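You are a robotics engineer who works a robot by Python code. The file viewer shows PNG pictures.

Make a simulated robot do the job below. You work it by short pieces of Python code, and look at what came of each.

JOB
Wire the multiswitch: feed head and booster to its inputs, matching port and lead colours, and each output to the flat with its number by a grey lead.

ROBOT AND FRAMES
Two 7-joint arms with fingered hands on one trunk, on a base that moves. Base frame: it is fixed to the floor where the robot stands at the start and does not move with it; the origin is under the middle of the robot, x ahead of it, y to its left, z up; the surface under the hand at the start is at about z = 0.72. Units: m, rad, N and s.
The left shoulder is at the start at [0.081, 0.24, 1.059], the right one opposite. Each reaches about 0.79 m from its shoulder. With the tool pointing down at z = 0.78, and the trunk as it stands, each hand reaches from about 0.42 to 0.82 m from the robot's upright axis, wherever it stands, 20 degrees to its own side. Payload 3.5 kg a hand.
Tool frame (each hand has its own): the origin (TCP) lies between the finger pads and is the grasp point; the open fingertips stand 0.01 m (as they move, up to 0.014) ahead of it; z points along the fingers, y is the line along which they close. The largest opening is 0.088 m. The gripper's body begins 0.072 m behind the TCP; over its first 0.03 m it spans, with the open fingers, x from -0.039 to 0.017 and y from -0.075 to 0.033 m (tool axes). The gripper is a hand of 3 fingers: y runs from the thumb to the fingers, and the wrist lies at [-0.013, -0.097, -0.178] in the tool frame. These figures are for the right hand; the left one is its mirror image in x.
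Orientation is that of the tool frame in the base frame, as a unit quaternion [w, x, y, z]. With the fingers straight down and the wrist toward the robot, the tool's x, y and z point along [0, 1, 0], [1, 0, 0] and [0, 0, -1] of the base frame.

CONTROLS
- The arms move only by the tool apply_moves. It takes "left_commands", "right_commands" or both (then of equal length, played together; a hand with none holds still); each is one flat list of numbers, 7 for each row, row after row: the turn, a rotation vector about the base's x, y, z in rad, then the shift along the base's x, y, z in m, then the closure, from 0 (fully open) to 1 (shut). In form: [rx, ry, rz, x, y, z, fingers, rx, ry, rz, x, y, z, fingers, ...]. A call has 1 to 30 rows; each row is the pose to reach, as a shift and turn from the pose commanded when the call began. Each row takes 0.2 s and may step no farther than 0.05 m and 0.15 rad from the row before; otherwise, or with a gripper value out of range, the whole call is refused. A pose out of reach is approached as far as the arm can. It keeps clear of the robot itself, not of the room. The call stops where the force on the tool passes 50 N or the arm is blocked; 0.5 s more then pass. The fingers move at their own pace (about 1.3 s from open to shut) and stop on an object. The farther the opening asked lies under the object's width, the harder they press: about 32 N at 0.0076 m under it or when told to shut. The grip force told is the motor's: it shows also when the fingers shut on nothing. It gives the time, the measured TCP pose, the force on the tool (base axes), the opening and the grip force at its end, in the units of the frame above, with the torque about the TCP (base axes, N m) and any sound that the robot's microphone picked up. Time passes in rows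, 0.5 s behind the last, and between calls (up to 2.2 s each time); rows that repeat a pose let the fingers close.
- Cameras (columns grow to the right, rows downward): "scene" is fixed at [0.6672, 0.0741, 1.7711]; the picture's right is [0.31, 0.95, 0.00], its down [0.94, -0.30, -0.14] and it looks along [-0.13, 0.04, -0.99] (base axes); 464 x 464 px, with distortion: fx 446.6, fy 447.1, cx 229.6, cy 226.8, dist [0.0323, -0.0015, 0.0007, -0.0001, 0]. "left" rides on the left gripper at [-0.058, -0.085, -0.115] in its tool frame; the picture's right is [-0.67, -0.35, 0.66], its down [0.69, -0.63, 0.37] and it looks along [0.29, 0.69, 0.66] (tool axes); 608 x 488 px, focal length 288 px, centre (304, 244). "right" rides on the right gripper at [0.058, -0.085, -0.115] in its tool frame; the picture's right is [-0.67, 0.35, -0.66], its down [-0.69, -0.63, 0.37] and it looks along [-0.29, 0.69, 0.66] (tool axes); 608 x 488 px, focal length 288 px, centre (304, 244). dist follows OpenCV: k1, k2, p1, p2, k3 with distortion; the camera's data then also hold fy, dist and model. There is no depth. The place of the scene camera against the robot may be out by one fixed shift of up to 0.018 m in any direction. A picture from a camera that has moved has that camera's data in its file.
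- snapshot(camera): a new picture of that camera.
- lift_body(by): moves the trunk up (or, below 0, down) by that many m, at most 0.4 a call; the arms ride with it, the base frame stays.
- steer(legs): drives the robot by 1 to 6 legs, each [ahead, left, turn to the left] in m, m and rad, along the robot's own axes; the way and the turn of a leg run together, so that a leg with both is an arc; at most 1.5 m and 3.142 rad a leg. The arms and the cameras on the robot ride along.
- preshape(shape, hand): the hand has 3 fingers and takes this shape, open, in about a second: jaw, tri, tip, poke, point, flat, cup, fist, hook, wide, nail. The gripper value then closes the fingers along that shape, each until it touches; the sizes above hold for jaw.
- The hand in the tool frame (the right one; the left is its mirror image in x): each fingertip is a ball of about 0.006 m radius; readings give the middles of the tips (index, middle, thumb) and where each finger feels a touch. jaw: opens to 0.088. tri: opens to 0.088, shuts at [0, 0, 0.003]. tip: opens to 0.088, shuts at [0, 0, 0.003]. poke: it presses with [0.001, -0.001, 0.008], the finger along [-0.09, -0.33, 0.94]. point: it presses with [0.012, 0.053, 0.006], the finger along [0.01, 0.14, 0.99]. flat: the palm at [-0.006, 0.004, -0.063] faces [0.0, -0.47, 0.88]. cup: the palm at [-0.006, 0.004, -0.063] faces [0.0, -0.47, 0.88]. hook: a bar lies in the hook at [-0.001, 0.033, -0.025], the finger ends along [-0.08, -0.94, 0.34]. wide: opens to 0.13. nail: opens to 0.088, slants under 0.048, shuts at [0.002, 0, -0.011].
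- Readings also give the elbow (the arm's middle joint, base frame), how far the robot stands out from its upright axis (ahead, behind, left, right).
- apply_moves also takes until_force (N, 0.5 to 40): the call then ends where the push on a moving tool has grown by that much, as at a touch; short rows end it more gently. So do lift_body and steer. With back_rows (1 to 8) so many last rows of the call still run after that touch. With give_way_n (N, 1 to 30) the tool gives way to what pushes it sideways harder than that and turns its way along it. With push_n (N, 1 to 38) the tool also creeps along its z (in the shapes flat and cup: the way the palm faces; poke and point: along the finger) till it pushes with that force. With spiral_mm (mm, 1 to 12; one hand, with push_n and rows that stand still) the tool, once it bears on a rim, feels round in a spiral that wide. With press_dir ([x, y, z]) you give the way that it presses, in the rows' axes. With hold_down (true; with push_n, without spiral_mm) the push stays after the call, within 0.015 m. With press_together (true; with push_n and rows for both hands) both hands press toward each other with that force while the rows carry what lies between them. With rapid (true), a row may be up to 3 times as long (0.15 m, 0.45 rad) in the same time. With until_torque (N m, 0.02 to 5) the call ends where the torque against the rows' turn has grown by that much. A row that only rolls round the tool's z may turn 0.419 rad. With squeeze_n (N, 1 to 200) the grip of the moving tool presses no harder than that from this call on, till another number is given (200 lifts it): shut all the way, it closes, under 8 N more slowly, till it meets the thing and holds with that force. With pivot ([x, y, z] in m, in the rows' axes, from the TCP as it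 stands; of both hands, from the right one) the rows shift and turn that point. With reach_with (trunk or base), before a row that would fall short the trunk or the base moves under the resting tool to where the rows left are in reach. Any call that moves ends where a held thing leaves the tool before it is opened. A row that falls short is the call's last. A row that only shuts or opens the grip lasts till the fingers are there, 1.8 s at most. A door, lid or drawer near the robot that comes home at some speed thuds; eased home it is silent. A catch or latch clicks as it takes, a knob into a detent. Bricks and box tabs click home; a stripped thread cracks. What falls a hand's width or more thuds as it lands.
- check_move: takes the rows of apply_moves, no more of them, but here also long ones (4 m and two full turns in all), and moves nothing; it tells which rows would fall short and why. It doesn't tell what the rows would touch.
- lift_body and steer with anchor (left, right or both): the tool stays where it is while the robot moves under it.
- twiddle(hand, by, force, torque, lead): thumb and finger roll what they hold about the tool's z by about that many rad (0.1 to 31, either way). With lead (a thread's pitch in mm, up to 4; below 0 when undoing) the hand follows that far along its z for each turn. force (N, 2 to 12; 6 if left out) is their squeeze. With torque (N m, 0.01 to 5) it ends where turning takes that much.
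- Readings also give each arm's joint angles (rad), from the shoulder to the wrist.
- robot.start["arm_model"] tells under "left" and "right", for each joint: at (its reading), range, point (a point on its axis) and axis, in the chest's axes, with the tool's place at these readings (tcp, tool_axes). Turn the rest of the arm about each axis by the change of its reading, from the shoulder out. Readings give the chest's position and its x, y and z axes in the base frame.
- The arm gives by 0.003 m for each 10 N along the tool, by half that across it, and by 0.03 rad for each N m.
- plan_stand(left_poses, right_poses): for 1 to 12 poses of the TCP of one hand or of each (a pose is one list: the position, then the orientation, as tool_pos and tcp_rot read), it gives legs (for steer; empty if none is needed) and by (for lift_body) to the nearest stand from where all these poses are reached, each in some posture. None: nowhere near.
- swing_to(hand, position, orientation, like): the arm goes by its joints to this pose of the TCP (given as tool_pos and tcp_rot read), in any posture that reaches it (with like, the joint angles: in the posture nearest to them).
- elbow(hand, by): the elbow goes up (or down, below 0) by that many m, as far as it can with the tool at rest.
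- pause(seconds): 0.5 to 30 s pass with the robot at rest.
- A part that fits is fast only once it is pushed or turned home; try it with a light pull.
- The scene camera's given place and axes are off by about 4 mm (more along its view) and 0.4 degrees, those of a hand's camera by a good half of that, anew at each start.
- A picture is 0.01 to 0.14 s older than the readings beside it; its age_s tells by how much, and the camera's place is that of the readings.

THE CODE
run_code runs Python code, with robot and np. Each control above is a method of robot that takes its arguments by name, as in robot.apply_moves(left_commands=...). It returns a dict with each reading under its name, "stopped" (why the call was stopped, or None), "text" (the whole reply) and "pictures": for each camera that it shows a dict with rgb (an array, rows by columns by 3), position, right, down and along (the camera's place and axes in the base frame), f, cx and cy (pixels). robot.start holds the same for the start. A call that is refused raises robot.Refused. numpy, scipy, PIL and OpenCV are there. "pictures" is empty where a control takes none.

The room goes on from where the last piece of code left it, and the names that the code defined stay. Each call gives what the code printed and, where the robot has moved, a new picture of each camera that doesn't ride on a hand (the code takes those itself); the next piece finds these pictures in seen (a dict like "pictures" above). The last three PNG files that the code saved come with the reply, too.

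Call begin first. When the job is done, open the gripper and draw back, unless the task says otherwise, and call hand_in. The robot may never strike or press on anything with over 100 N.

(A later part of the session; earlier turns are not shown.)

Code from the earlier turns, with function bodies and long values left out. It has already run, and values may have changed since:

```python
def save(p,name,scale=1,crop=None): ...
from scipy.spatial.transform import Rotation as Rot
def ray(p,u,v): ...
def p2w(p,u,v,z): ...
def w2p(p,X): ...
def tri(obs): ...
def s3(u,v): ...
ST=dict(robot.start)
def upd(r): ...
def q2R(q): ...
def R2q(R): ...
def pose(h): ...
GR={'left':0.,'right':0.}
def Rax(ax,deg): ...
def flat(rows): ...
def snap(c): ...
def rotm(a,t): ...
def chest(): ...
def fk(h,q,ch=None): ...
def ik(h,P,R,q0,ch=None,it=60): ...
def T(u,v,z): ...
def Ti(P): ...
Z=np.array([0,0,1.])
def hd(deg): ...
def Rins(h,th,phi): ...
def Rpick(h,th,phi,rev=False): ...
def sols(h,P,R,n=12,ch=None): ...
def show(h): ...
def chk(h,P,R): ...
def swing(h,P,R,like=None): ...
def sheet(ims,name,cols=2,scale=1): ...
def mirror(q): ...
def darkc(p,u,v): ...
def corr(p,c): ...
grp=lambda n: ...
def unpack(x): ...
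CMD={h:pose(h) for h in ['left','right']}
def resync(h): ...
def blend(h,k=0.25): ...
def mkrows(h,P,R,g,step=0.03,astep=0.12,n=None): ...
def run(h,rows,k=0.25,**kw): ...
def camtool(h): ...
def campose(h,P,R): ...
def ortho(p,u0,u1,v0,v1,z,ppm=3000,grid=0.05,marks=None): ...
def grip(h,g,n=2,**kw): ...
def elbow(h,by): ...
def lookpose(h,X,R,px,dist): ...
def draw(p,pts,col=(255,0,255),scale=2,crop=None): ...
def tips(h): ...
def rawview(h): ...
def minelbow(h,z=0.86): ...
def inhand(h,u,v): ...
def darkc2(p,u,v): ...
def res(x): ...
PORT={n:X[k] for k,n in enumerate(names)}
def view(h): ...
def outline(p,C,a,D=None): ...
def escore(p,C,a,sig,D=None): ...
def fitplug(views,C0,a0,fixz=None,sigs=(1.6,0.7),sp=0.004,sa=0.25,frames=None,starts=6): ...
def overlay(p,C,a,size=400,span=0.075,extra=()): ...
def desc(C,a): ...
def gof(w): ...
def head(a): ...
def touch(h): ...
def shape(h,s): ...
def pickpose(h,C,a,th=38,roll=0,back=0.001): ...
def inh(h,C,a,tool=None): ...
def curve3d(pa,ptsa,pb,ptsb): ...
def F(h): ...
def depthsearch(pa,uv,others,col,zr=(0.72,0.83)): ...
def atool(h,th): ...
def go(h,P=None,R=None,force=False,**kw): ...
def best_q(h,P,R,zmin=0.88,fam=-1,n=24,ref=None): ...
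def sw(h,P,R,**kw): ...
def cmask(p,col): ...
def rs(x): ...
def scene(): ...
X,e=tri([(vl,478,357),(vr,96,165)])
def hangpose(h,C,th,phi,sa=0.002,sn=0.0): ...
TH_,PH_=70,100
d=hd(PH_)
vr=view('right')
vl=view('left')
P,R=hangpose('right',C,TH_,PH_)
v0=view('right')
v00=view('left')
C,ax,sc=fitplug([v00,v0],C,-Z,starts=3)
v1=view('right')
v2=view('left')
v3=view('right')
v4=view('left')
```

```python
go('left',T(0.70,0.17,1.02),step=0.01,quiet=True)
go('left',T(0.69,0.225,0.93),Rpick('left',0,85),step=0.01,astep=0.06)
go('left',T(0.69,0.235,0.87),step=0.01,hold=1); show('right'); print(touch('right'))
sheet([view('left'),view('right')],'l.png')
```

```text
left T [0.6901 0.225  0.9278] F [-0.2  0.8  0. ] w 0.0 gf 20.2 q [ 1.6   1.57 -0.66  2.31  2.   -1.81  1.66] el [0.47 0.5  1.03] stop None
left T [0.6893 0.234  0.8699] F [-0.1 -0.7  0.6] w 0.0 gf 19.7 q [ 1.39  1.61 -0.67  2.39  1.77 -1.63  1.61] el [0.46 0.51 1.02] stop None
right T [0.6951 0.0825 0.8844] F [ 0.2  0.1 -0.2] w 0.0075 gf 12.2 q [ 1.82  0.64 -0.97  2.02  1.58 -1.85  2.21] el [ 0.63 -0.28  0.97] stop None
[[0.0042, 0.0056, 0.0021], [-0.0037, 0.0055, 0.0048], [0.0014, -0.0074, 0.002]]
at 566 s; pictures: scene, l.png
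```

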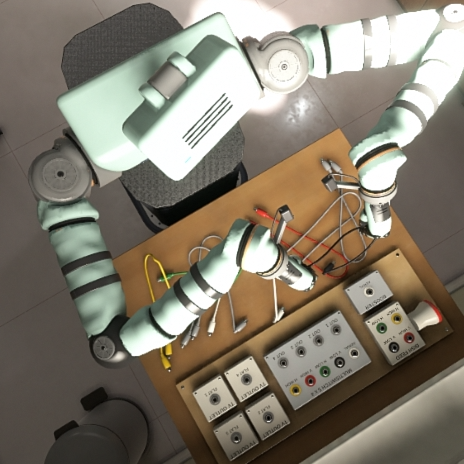

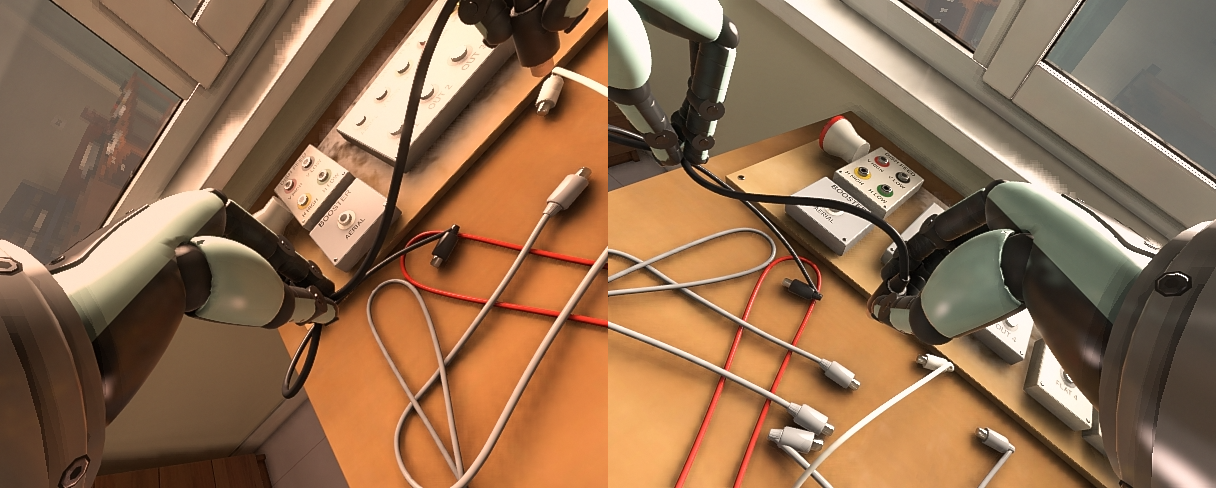

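```python
go('left',T(0.69,0.225,0.84),step=0.008,quiet=True)
grip('left',gof(0.035),n=4)
go('left',T(0.69,0.235,0.90),step=0.015)
Cin=np.array([0,0,0.0055]); 
go('right',T(0.80,0.07,0.86),step=0.012,hold=1); print(touch('right'))
X=pose('right')[0]
for th,phi in [(30,-110),(20,-120),(40,-100)]:
    R=Rins('left',th,phi); P=lookpose('left',X,R,(470,190),0.22); print(Ti(P),Ti(campose('left',P,R)['position']),chk('left',P,R))
sheet([view('left'),view('right')],'l.png')
```

```text
left T [0.6907 0.2351 0.9017] F [ 0.5  0.1 -0.5] w 0.0358 gf 0.2 q [ 1.48  1.62 -0.65  2.35  1.9  -1.69  1.59] el [0.46 0.51 1.03] stop None
right T [0.8005 0.0694 0.8603] F [0.3 1.  0. ] w 0.0083 gf 11.5 q [ 1.71  0.59 -0.89  1.67  1.43 -1.64  1.77] el [ 0.63 -0.28  0.93] stop None
[[0.0052, 0.0077, 0.003], [-0.0049, 0.0045, 0.0058], [-0.0008, -0.0056, 0.0022]]
[0.8105 0.1805 0.8059] [0.7543 0.2776 0.9144] every row is in reach
[0.8241 0.1675 0.788 ] [0.7945 0.2882 0.8823] every row is in reach
[0.7924 0.1882 0.8254] [0.7167 0.2544 0.9448] every row is in reach
at 576 s; pictures: scene, l.png
```

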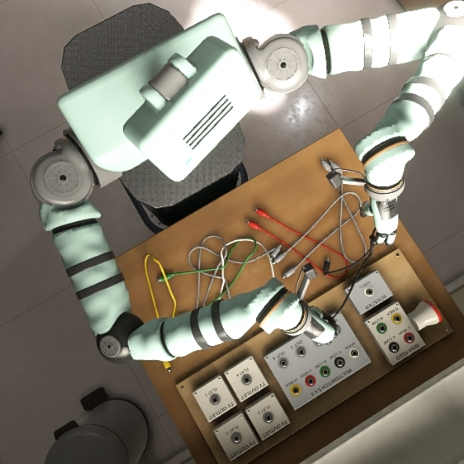

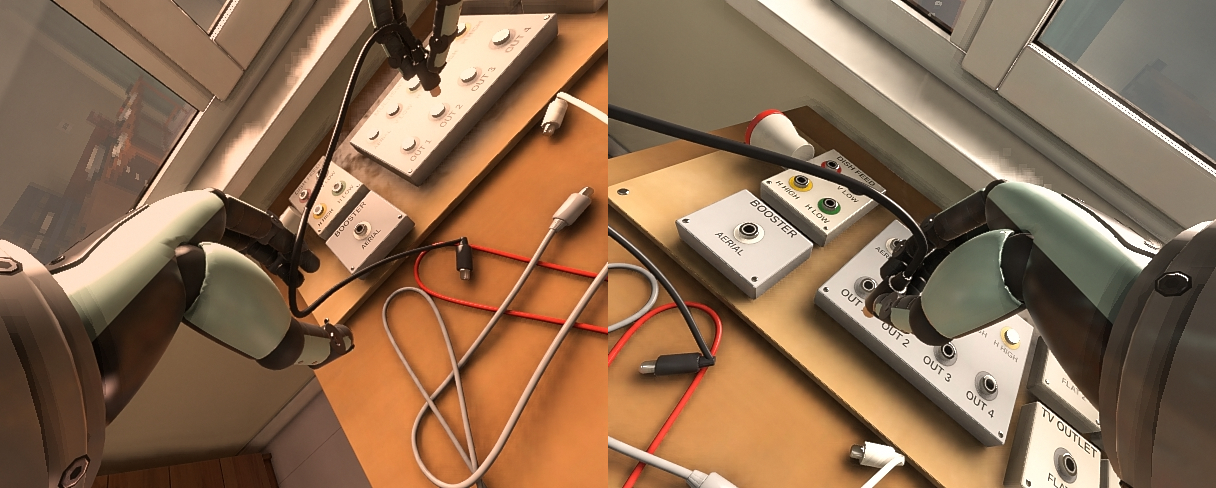

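```python
go('left',T(0.68,0.25,0.97),step=0.012)
sheet([view('left'),view('right')],'r.png')
vl=view('left'); vr=view('right')
P_,R_=pose('right'); C0=P_+R_@Cin
sheet([overlay(vl,C0,-Z,500,0.1),overlay(vr,C0,-Z,500,0.08)],'l.png'); print(touch('right'))
```

```text
left T [0.6803 0.2499 0.9692] F [-0.8  0.3 -0.2] w 0.0358 gf 0.0 q [ 1.66  1.68 -0.61  2.25  2.16 -1.83  1.56] el [0.45 0.5  1.05] stop None
[[0.006, 0.0073, 0.0032], [-0.0042, 0.0036, 0.0056], [-0.0001, -0.0058, 0.0019]]
at 578 s; pictures: scene, r.png, l.png
```

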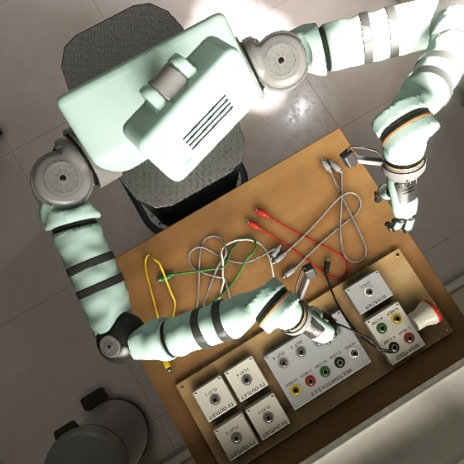

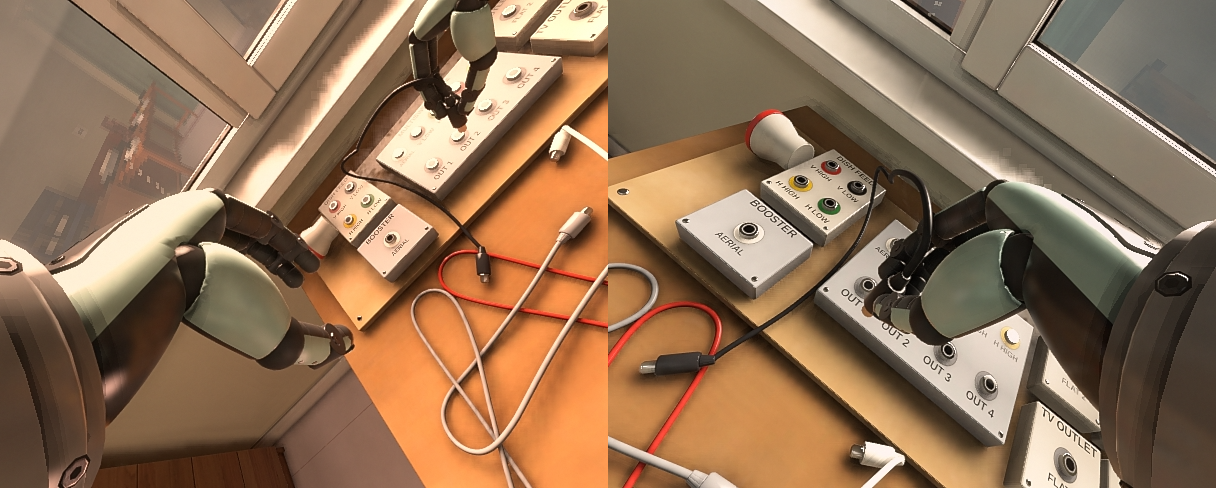

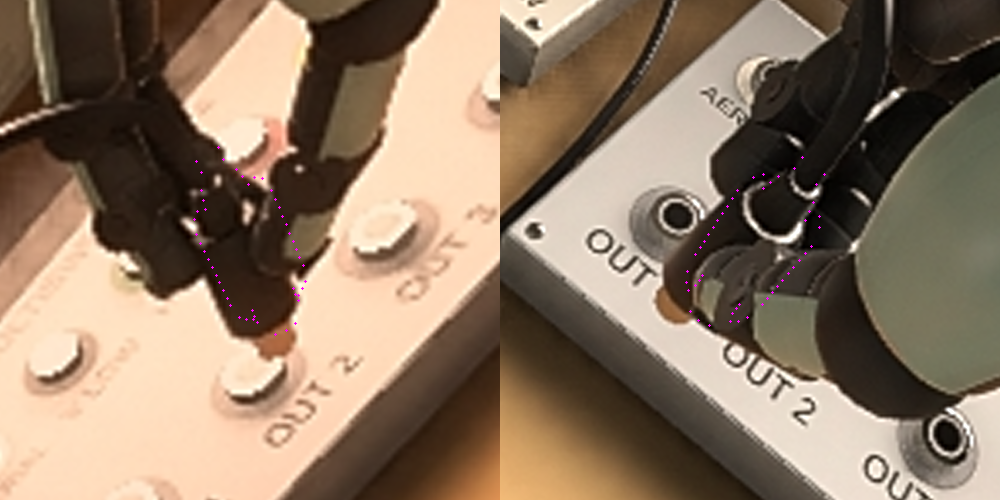

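```python
def ov2px(p,C,size,span,x,y):
    c=w2p(p,C); dist=(C-p['position'])@p['along']; half=span/2*p['f']/dist; sc=size/(2*half)
    return c[0]+(x-size/2)/sc,c[1]+(y-size/2)/sc
tip,e=tri([(vl,*ov2px(vl,C0,500,0.1,278,346)),(vr,*ov2px(vr,C0,500,0.08,177,303))]); print(Ti(tip),e)
rear,e=tri([(vl,*ov2px(vl,C0,500,0.1,214,190)),(vr,*ov2px(vr,C0,500,0.08,305,190))]); print(Ti(rear),e,np.linalg.norm(tip-rear))
a0=(tip-rear)/np.linalg.norm(tip-rear)
C,ax,sc=fitplug([vl,vr],tip-0.019*a0,a0,starts=3,sp=0.002,sa=0.12); print(desc(C,ax),sc,inh('right',C,ax))
sheet([overlay(vl,C,ax,500,0.08),overlay(vr,C,ax,500,0.08)],'l.png')
```

```text
[0.7972 0.0758 0.8319] [[-0.0, -0.0], [-0.1, 0.1]]
[0.8048 0.0702 0.8696] [[-0.3, -0.1], [-0.3, 0.5]] 0.03883237681822024
C [0.7999 0.0731 0.852 ] head 127.8 pitch -78.6 6.065718403553649 inhand c [0.7 0.1 9. ] th 80.3 yaw -5.5
at 578 s; pictures: l.png
```

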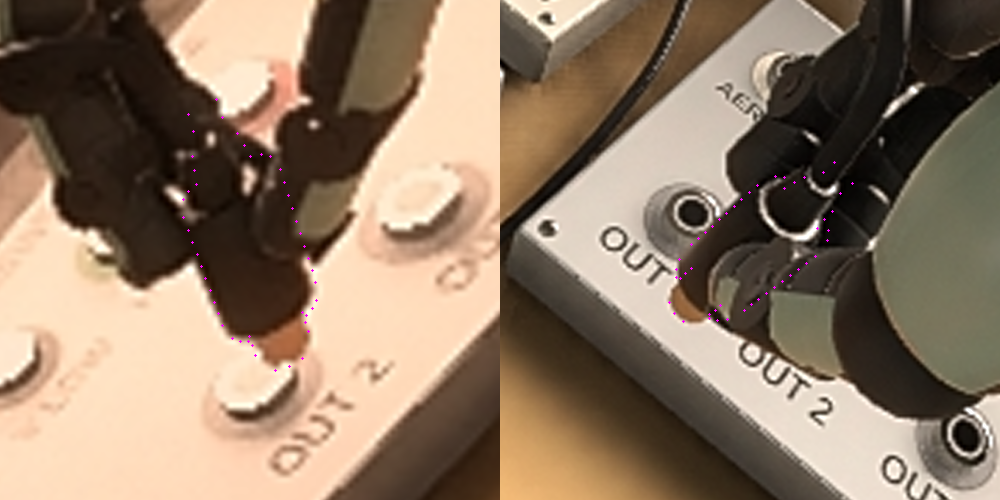

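```python
HELD={}
def sethold(h,C,a,tool=None):
    P,R=tool or pose(h); HELD[h]=(R.T@(C-P),R.T@a)
def heldw(h):
    P,R=pose(h); return P+R@HELD[h][0],R@HELD[h][1]
def align(a,b):
    v=np.cross(a,b); s=np.linalg.norm(v)
    return np.eye(3) if s<1e-9 else Rot.from_rotvec(v/s*np.arctan2(s,a@b)).as_matrix()
LT=0.021
def overport(h,n,gap,R0=None):
    c,a=HELD[h]; R0=CMD[h][1] if R0 is None else R0; R=align(R0@a,-Z)@R0
    return PORT[n]+gap*Z-R@(c+LT*a),R
def tiperr(h,n):
    C,a=heldw(h); return np.round(Ti(C+LT*a-PORT[n])*1000,1),round(float(np.degrees(np.arccos(-a[2]))),1)
sethold('right',C,ax)
P,R=overport('right','vl',0.04); go('right',P,R,step=0.012,astep=0.06)
P,R=overport('right','vl',0.008); go('right',P,R,step=0.008,hold=1)
Rl=Rins('left',50,-95); Pl=lookpose('left',PORT['vl'],Rl,(450,200),0.25); print(Ti(Pl))
Pl[2]=max(Pl[2],0.85)
go('left',T(0.72,0.27,0.92),Rins('left',65,-110),g=0.8)
sheet([view('left'),view('right')],'r.png')
```

```text
right T [0.9175 0.0638 0.8326] F [-0.5 -0.5  0.8] w 0.0071 gf 12.7 q [ 1.78  0.42 -0.92  1.12  1.23 -1.4   1.3 ] el [ 0.64 -0.22  0.94] stop None
right T [0.9168 0.0627 0.8005] F [ 0.5 -0.2 -0.5] w 0.0071 gf 12.2 q [ 1.73  0.4  -0.94  1.12  1.17 -1.34  1.3 ] el [ 0.63 -0.22  0.92] stop None
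[0.88   0.1992 0.771 ]
left T [0.7192 0.2708 0.9202] F [0.3 0.  0.4] w 0.0153 gf 0.1 q [ 1.16  1.81 -0.52  1.97  2.4  -1.12  0.64] el [0.41 0.52 1.04] stop None
at 584 s; pictures: scene, r.png
```

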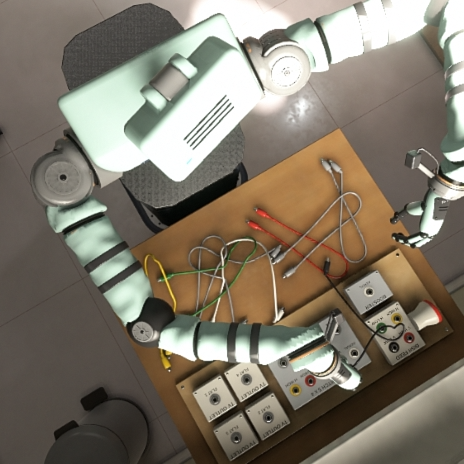

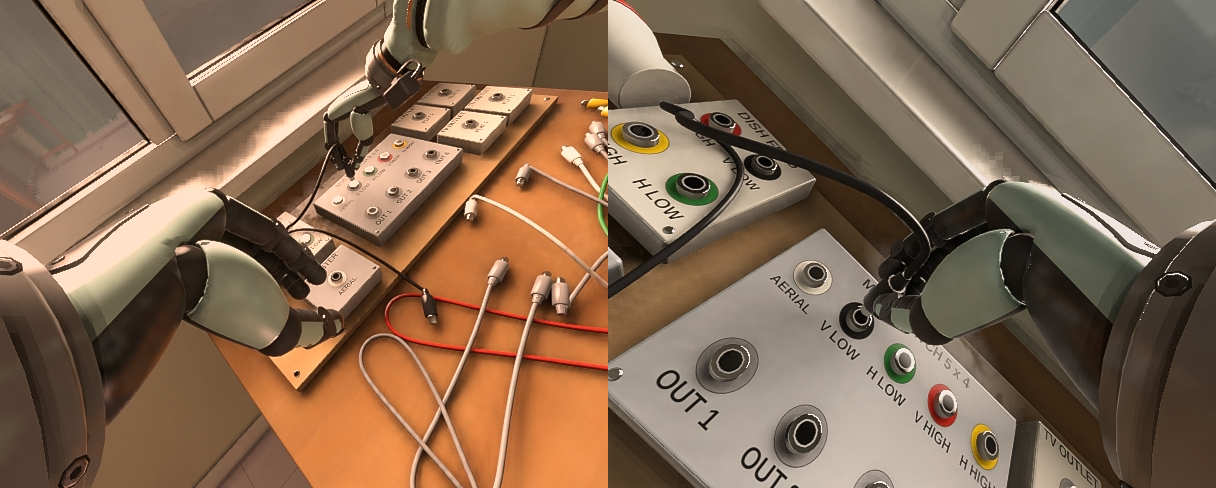

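```python
go('left',T(0.78,0.17,0.87),Rins('left',55,-85),hold=2)
vl=view('left'); vr=view('right'); C,a=heldw('right'); print(tiperr('right','vl'))
sheet([overlay(vl,C,a,550,0.08,[PORT['vl'],PORT['aer'],PORT['hl']]),overlay(vr,C,a,550,0.07,[PORT['vl'],PORT['aer'],PORT['hl']])],'l.png')
```

```text
left T [0.7792 0.1706 0.8696] F [-0.7  0.6  0.5] w 0.0169 gf 0.1 q [ 1.33  1.45 -0.73  2.1   1.55 -1.07  1.68] el [0.49 0.49 0.98] stop None
(array([-0.2, -0. ,  9.5]), 0.2)
at 586 s; pictures: scene, l.png
```

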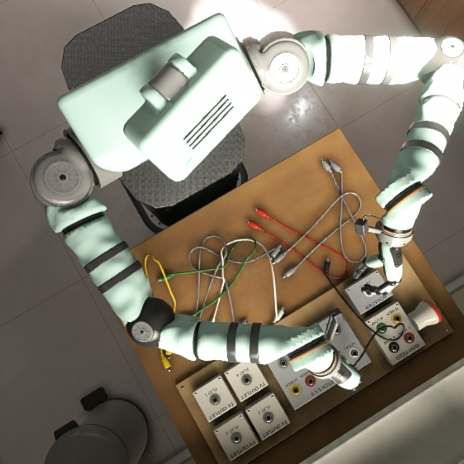

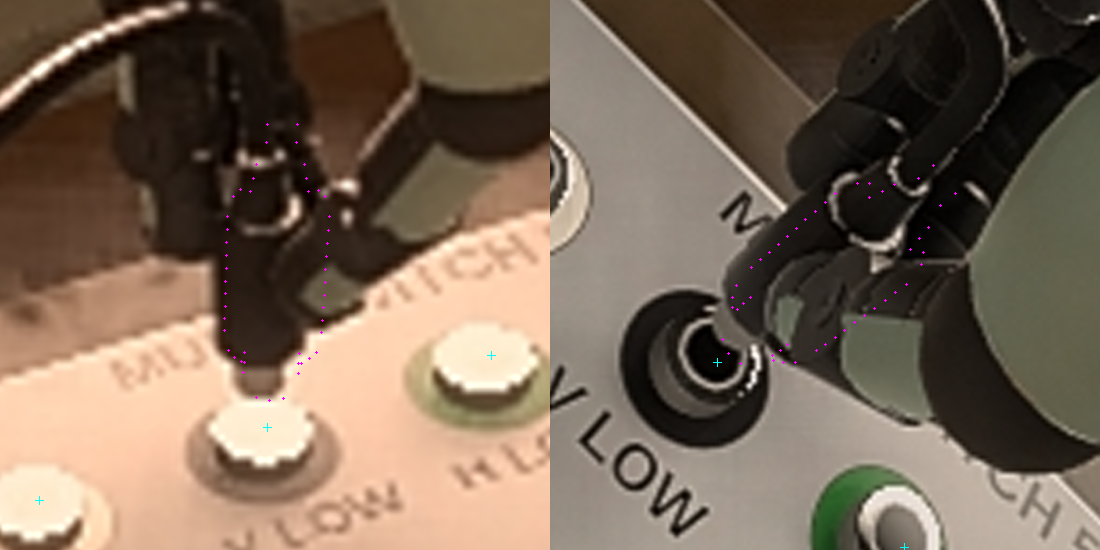

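```python
def sound(): 
    import re
    return [l for l in ST['text'].split('\n') if re.search('sound|click|heard|thud',l)]
P,R=overport('right','vl',-0.011)
r=go('right',P,R,step=0.001,until_force=3); print(tiperr('right','vl'),sound(),touch('right'))
vl=view('left'); vr=view('right'); C,a=heldw('right')
sheet([overlay(vl,C,a,550,0.08,[PORT['vl']]),overlay(vr,C,a,550,0.07,[PORT['vl']])],'l.png')
```

```text
right T [0.9177 0.0627 0.7909] F [ 0.8 -1.7 -0.1] w 0.007 gf 11.8 q [ 1.72  0.4  -0.95  1.12  1.15 -1.33  1.3 ] el [ 0.63 -0.22  0.92] stop stopped in row 11 (right hand): the force on the tool changed by as much as was asked; the commanded pose now lies on the row's line, as far along as the tool got
(array([ 0.6, -0.7, -0.1]), 0.2) [] [[0.0057, 0.0071, 0.0032], [-0.0045, 0.0028, 0.0072], [0.0006, -0.0063, 0.0018]]
at 588 s; pictures: scene, l.png
```

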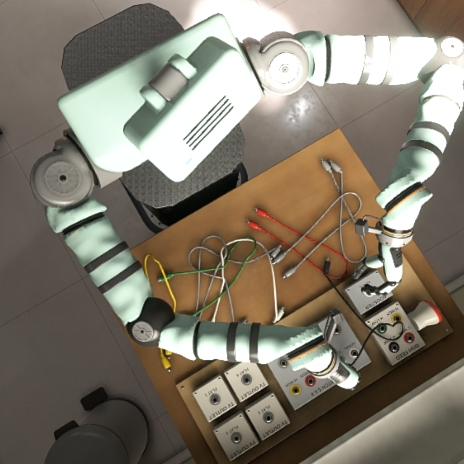

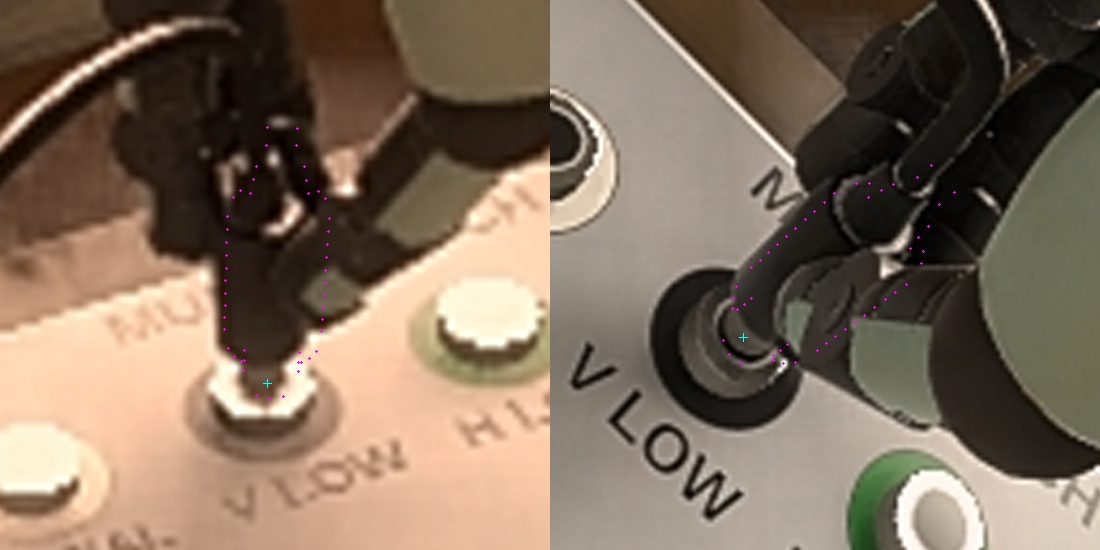

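```python
P0=CMD['right'][0].copy()
r=go('right',P0-0.011*Z,step=0.001,until_force=7); print(tiperr('right','vl'),sound(),touch('right'))
vl=view('left'); vr=view('right'); C,a=heldw('right')
sheet([overlay(vl,C,a,550,0.08,[PORT['vl']]),overlay(vr,C,a,550,0.07,[PORT['vl']])],'l.png')
```

```text
right T [0.918  0.0638 0.7871] F [ 0.2 -1.5  1.6] w 0.0061 gf 12.0 q [ 1.71  0.4  -0.95  1.11  1.15 -1.33  1.29] el [ 0.63 -0.22  0.92] stop stopped in row 10 (right hand): the force on the tool changed by as much as was asked; the commanded pose now lies on the row's line, as far along as the tool got
(array([ 0.6,  0.4, -3.9]), 0.2) [] [[0.0061, 0.0069, 0.0029], [-0.0053, 0.0017, 0.0078], [0.0004, -0.0056, 0.0024]]
at 591 s; pictures: scene, l.png
```

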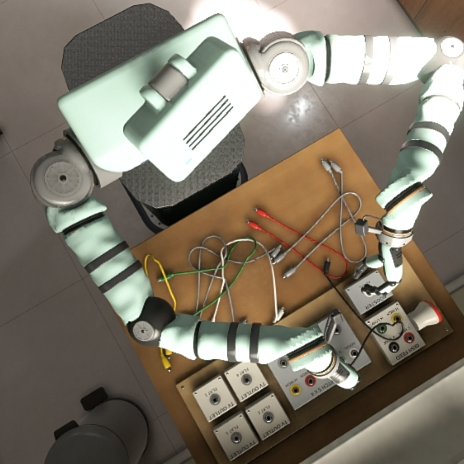

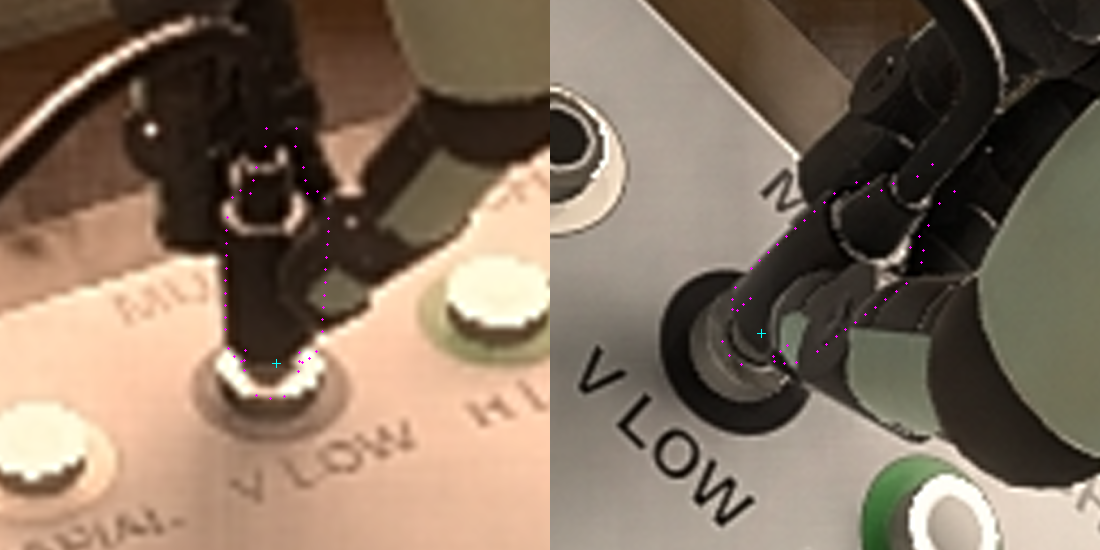

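```python
grip('right',1.0,n=2,squeeze_n=18)
P0=CMD['right'][0].copy()
r=go('right',P0-0.013*Z,step=0.001,until_force=14); print(tiperr('right','vl'),sound(),touch('right'))
vl=view('left'); vr=view('right'); C,a=heldw('right')
sheet([overlay(vl,C,a,550,0.08,[PORT['vl']]),overlay(vr,C,a,550,0.07,[PORT['vl']])],'l.png')
```

```text
right T [0.9168 0.0615 0.7826] F [-2.2 -5.2  3. ] w 0.0041 gf 17.6 q [ 1.7   0.4  -0.95  1.12  1.13 -1.32  1.29] el [ 0.63 -0.23  0.91] stop stopped in row 14 (right hand): the force on the tool changed by as much as was asked; the commanded pose now lies on the row's line, as far along as the tool got
(array([-0.4, -1.9, -8.4]), 0.1) [] [[0.0088, 0.0079, 0.0027], [-0.0042, 0.0014, 0.0032], [0.0001, -0.0034, 0.001]]
at 595 s; pictures: scene, l.png
```

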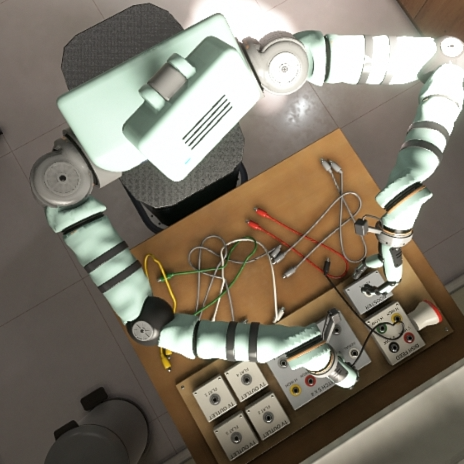

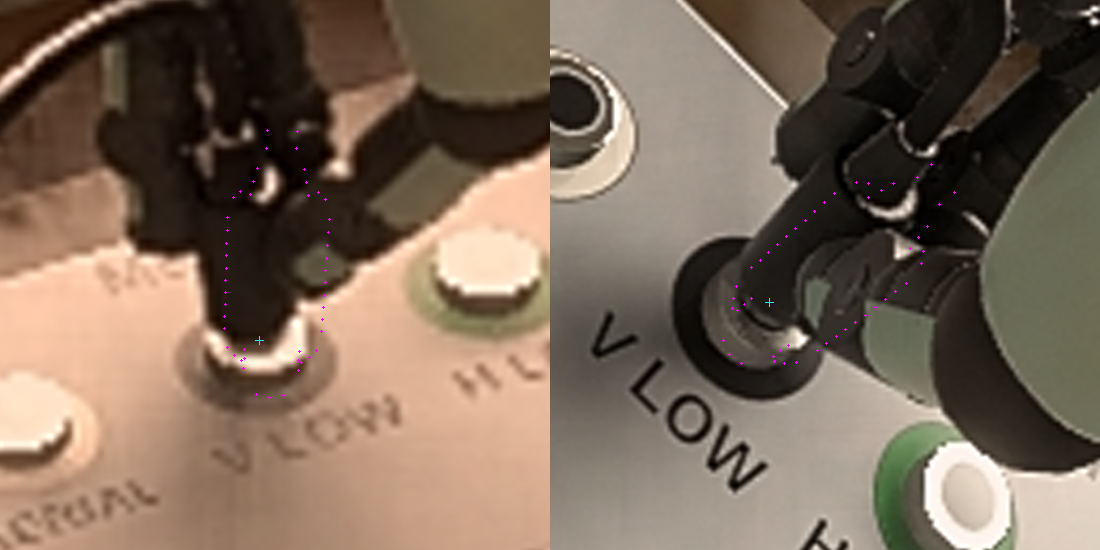

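```python
def fmean(h,t=1.0):
    upd(robot.pause(seconds=t)); return np.array(ST[h+'_wrist_force'])
for it in range(3):
    f=fmean('right'); print(np.round(Ti(f),1),ST['right_wrist_torque'])
    f[2]=0
    if np.linalg.norm(f)<1: break
    go('right',CMD['right'][0]+f*0.0004,quiet=True,k=0)
show('right'); print(touch('right'))
vl=view('left'); vr=view('right')
Cg=PORT['vl']+0.016*Z
sheet([overlay(vl,Cg,-Z,600,0.06,[PORT['vl']]),overlay(vr,Cg,-Z,600,0.05,[PORT['vl']])],'l.png')
```

```text
[-3.  -2.1  3.7] [-0.03, 0.03, 0.03]
[-4.  -1.6  3.6] [-0.04, 0.02, 0.04]
right T [0.9125 0.0649 0.7827] F [-3.2  3.   3.3] w 0.002 gf 18.3 q [ 1.69  0.4  -0.95  1.14  1.13 -1.32  1.3 ] el [ 0.63 -0.23  0.91] stop None
  !! off target
[-3.3  2.9  5. ] [0.1, 0.03, 0.04]
right T [0.9119 0.0649 0.7825] F [-2.3  2.6  2.9] w 0.0021 gf 17.9 q [ 1.69  0.4  -0.95  1.14  1.13 -1.32  1.31] el [ 0.63 -0.23  0.91] stop None
[[0.0051, 0.0081, 0.0064], -, [-0.0019, 0.0005, 0.0013]]
at 600 s; pictures: scene, l.png
```

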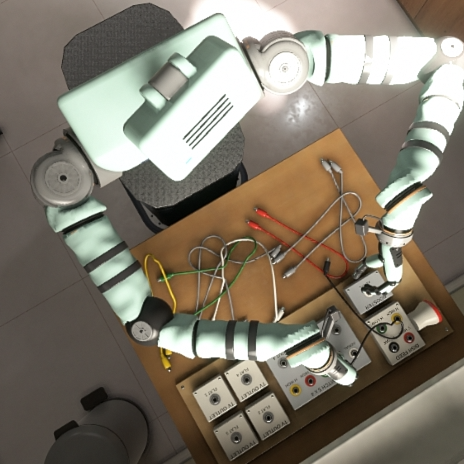

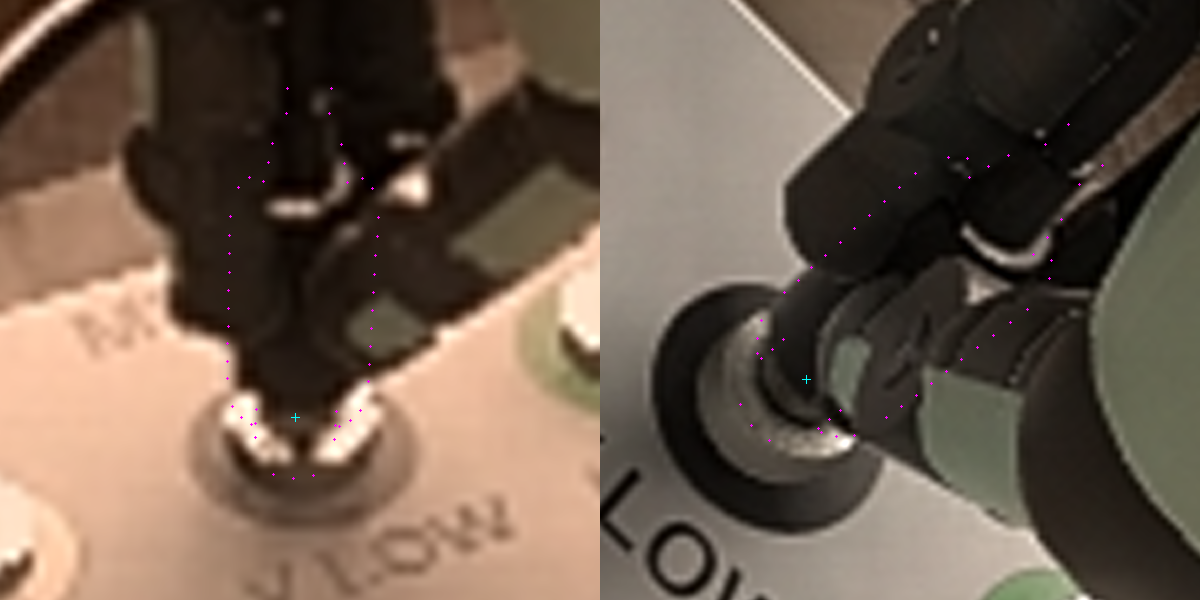

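```python
grip('right',gof(0.018),n=4); show('right'); print(touch('right'))
vl=view('left'); vr=view('right')
sheet([overlay(vl,Cg,-Z,600,0.07,[PORT['vl']]),overlay(vr,Cg,-Z,600,0.06,[PORT['vl']])],'l.png')
```

```text
right T [0.908  0.0624 0.7838] F [-14.8  -7.6   0.6] w 0.019 gf 0.2 q [ 1.69  0.41 -0.95  1.16  1.14 -1.35  1.32] el [ 0.63 -0.23  0.91] stop None
[[0.0071, 0.0196, 0.0029], [-0.0053, 0.0144, 0.0027], -]
at 602 s; pictures: scene, l.png
```

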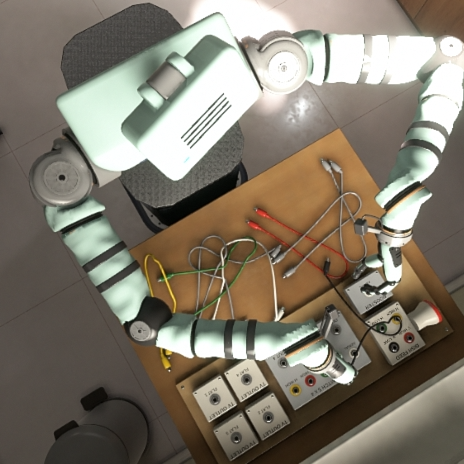

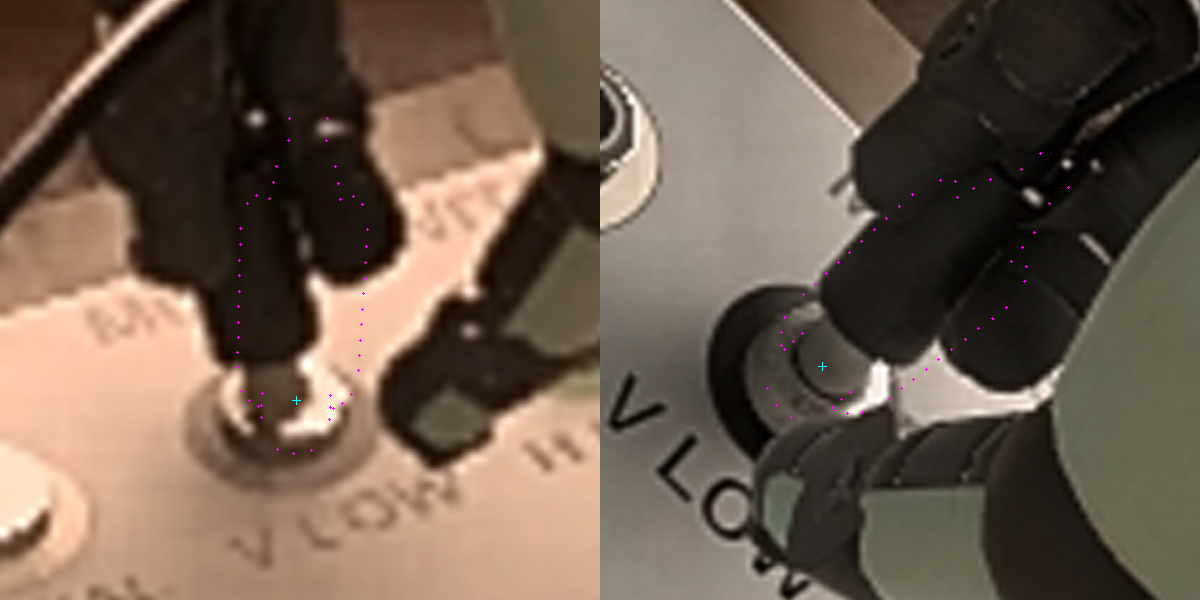

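```python
resync('right')
for it in range(5):
    f=fmean('right',0.6); print(np.round(Ti(f),1),Ti(pose('right')[0]),touch('right'))
    f[2]=0
    if np.linalg.norm(f)<1.5: break
    run('right',[[0,0,0,*(f/np.linalg.norm(f)*min(0.005,0.0005*np.linalg.norm(f))),GR['right']]]*2); resync('right')
vl=view('left'); vr=view('right')
sheet([overlay(vl,Cg,-Z,600,0.09,[PORT['vl']]),overlay(vr,Cg,-Z,600,0.08,[PORT['vl']])],'l.png')
```

```text
[ -8.2 -10.6   2.5] [0.9092 0.0613 0.7831] [[0.0069, 0.0275, 0.0051], [-0.0045, 0.0157, 0.0058], -]
[-0.5 -0.5 -0.5] [0.9114 0.0609 0.7791] None
at 605 s; pictures: scene, l.png
```

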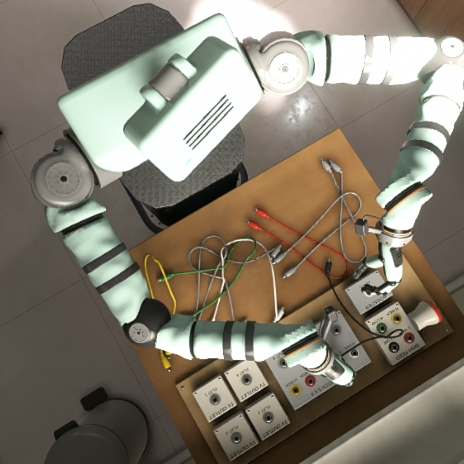

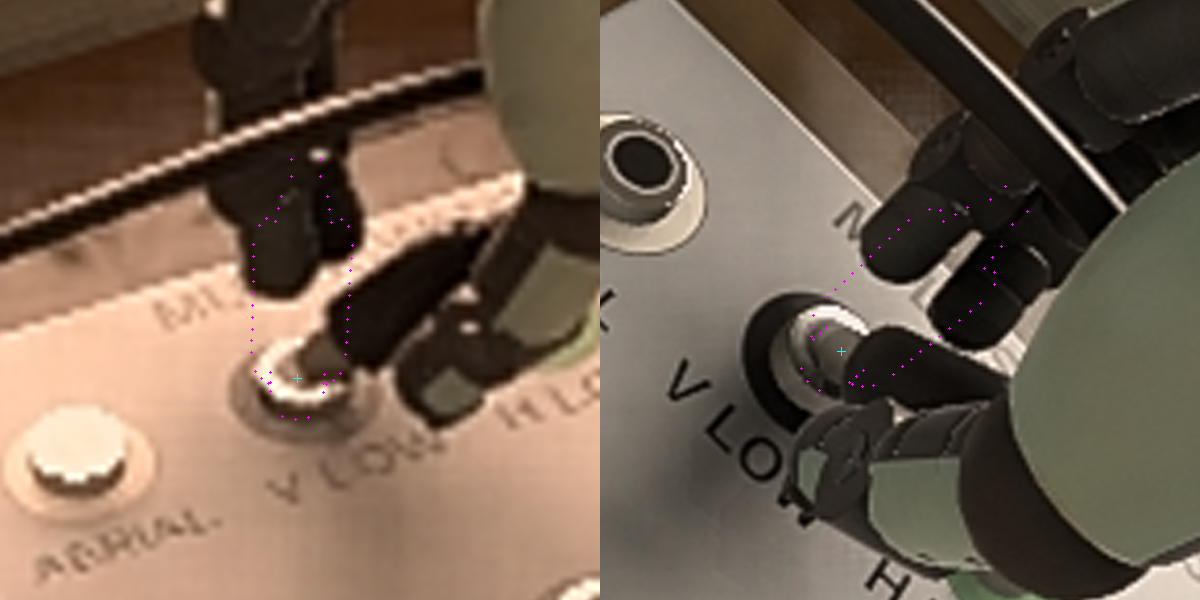

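```python
grip('right',gof(0.03),n=3)
go('right',CMD['right'][0]+0.08*Z,step=0.01)
go('right',T(0.88,-0.06,0.87),Rins('right',65,90),hold=2)
vl=view('left'); vr=view('right'); sheet([vl,vr],'l.png')
```

```text
right T [0.909  0.0591 0.86  ] F [-0.  -0.2  0. ] w 0.0297 gf 0.2 q [ 1.8   0.44 -0.87  1.17  1.27 -1.5   1.34] el [ 0.64 -0.22  0.95] stop None
right T [ 0.88   -0.0593  0.8707] F [0.7 0.3 0.5] w 0.0297 gf 0.1 q [ 1.57  0.82 -0.72  1.57  1.48 -1.52  1.56] el [ 0.61 -0.35  0.92] stop None
at 610 s; pictures: scene, l.png
```

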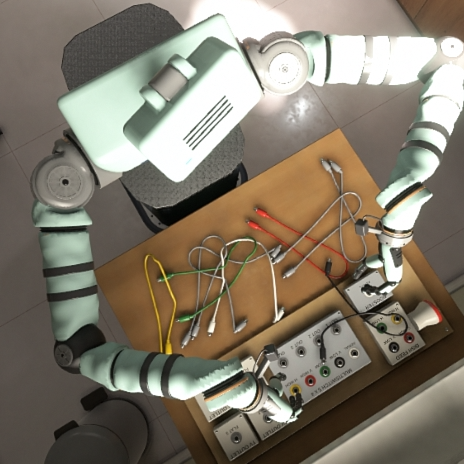

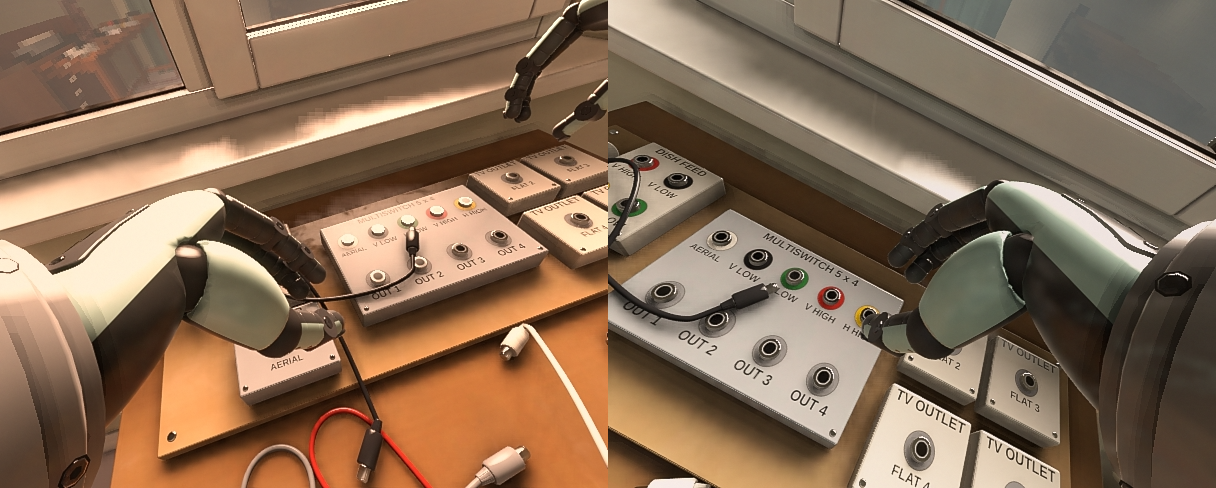

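```python
go('left',T(0.80,0.27,0.90),Rins('left',65,-90),hold=1)
go('right',T(0.84,0.02,0.90),Rins('right',60,110),hold=1)
vl=view('left'); vr=view('right'); S=scene()
sheet([vl,vr],'l.png'); save(S,'s.png',5,(300,250,440,390))
```

```text
left T [0.7994 0.2715 0.8988] F [-0.  -0.2  0.7] w 0.0169 gf 0.1 q [ 1.34  1.59 -0.67  1.86  1.94 -1.17  1.15] el [0.46 0.51 1.  ] stop None
right T [0.8385 0.0204 0.9004] F [-0.1  0.5 -0.5] w 0.0297 gf 0.0 q [ 1.64  0.69 -0.68  1.51  1.67 -1.48  1.29] el [ 0.62 -0.32  0.93] stop None
at 613 s; pictures: scene, l.png, s.png
```

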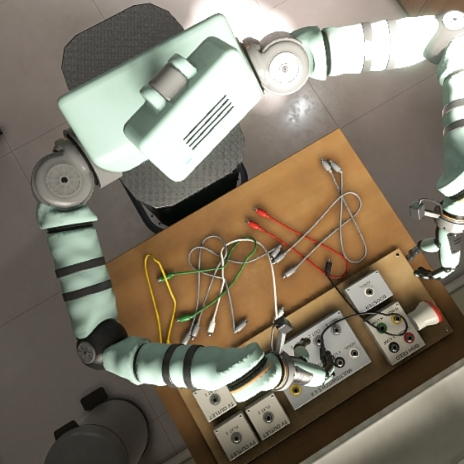

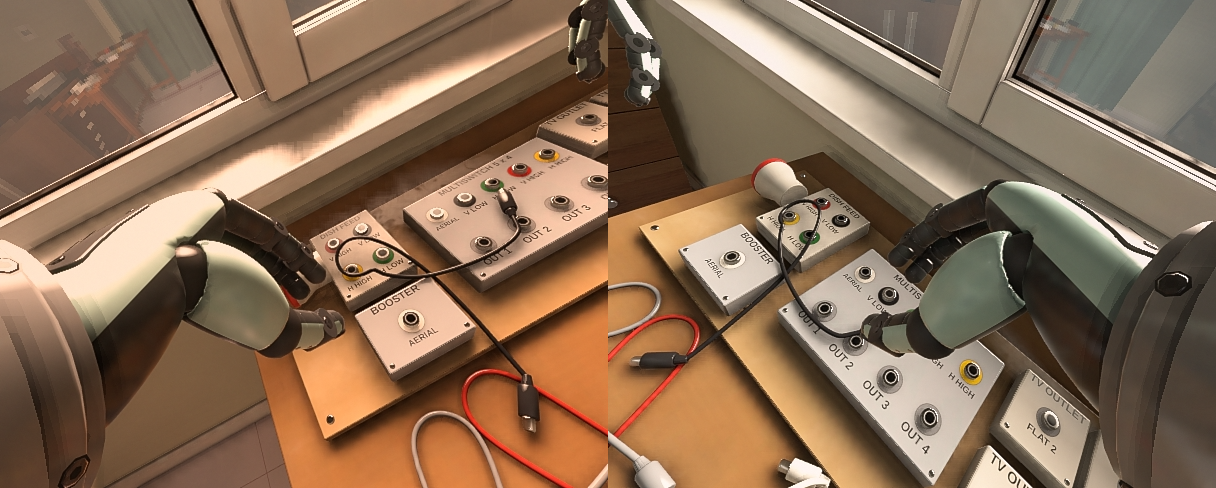

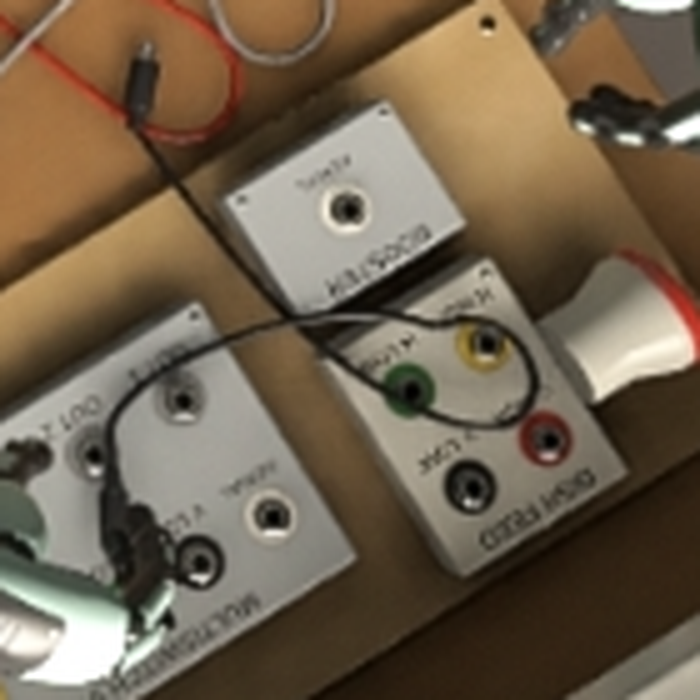

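```python
def sc5(pts,x0=300,y0=250,s=5): return [(x0+(x+.5)/s-.5,y0+(y+.5)/s-.5) for x,y in pts]
cv=curve3d(vl,[(518,232),(505,248),(480,258),(450,269),(425,275),(400,274),(375,270),(350,275)],S,sc5([(108,470),(110,430),(135,390),(190,355),(250,328),(320,316),(380,314),(440,324),(490,325),(525,355)]))
print(np.cumsum([0]+[np.linalg.norm(cv[i+1]-cv[i]) for i in range(len(cv)-1)]))
save(draw(vr,cv,scale=3,crop=(100,150,320,380)),'r.png')
```

```text
[0.8387 0.0777 0.78  ] [[-0.1, -0.0], [-0.0, 0.0]]
[0.8438 0.0808 0.7526] [[-0.2, -0.1], [-0.1, -0.0]]
[0.8416 0.1131 0.7631] [[0.1, 0.1], [0.0, 0.1]]
[0.8461 0.1435 0.7637] [[-0.1, -0.0], [-0.0, 0.0]]
[0.8546 0.1656 0.7608] [[-0.2, -0.1], [-0.1, -0.0]]
[0.8651 0.1871 0.7673] [[-0.1, -0.1], [-0.1, 0.0]]
[0.8801 0.2066 0.7723] [[-0.1, -0.0], [-0.1, 0.0]]
[0.8956 0.2301 0.7626] [[-0.1, -0.0], [-0.0, 0.0]]
[0.     0.028  0.0621 0.0928 0.1167 0.1415 0.1666 0.1964]
at 613 s; pictures: r.png
```

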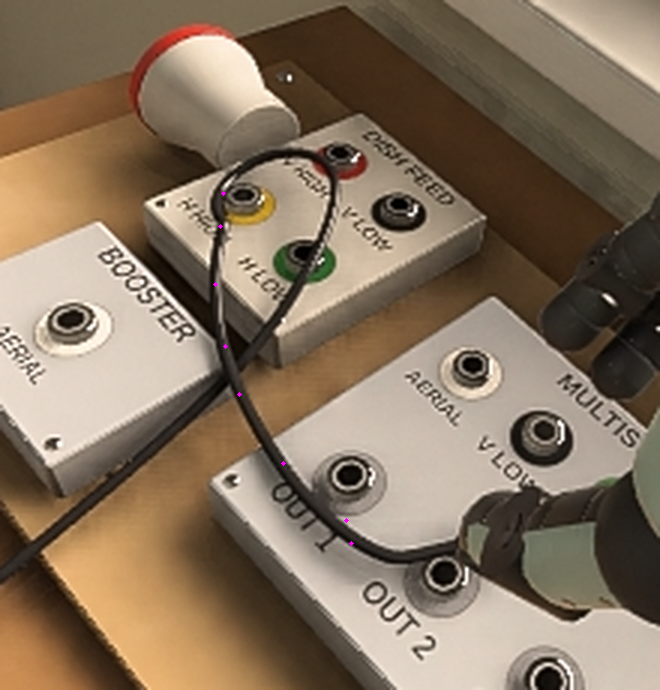

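```python
def cablepick(h,G,hdg,w=0.022,tilt=0,dz=0.001,swing_=False,above=0.06):
    R=Rpick(h,0,hdg)
    if tilt: 
        Rt=Rax(R[:,0],abs(tilt))
        if ((Rt@R[:,2])@R[:,1])*tilt<0: Rt=Rt.T
        R=Rt@R
    P=G+dz*Z
    if swing_: sw(h,P+above*Z,R); grip(h,gof(w))
    else: go(h,P+above*Z,R,g=gof(w),quiet=True)
    go(h,P+0.012*Z,R,step=0.012,quiet=True)
    r=go(h,P,R,step=0.003,until_force=2.5,quiet=True)
    if r['stopped']: go(h,CMD[h][0]+0.0005*Z,quiet=True,k=0)
    grip(h,1.0,n=4,squeeze_n=20); show(h)
def Rhold(h,hdg,tilt):
    R=Rpick(h,0,hdg); Rt=Rax(R[:,0],abs(tilt))
    if ((Rt@R[:,2])@R[:,1])*tilt<0: Rt=Rt.T
    return Rt@R
go('right',T(0.80,-0.06,0.90),Rins('right',70,100))
cablepick('left',T(0.880,0.2066,0.772),52,tilt=10)
go('left',T(0.86,0.19,0.86),step=0.01,hold=1)
sheet([view('left'),view('right')],'l.png')
```

```text
right T [ 0.8003 -0.0604  0.9002] F [0.6 0.1 0.3] w 0.0297 gf 0.1 q [ 1.61  0.96 -0.73  1.86  1.67 -1.64  1.61] el [ 0.59 -0.39  0.95] stop None
left T [0.8799 0.2068 0.7733] F [ 0.7 -0.5 -0.1] w 0.0001 gf 20.2 q [ 1.28  1.11 -0.71  1.57  1.62 -1.03  0.27] el [0.54 0.44 0.9 ] stop None
left T [0.8594 0.1899 0.8586] F [-0.3 -1.1 -0.8] w 0.0001 gf 19.4 q [ 1.43  1.19 -0.7   1.68  1.73 -1.21  0.46] el [0.54 0.45 0.95] stop None
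at 623 s; pictures: scene, l.png
```

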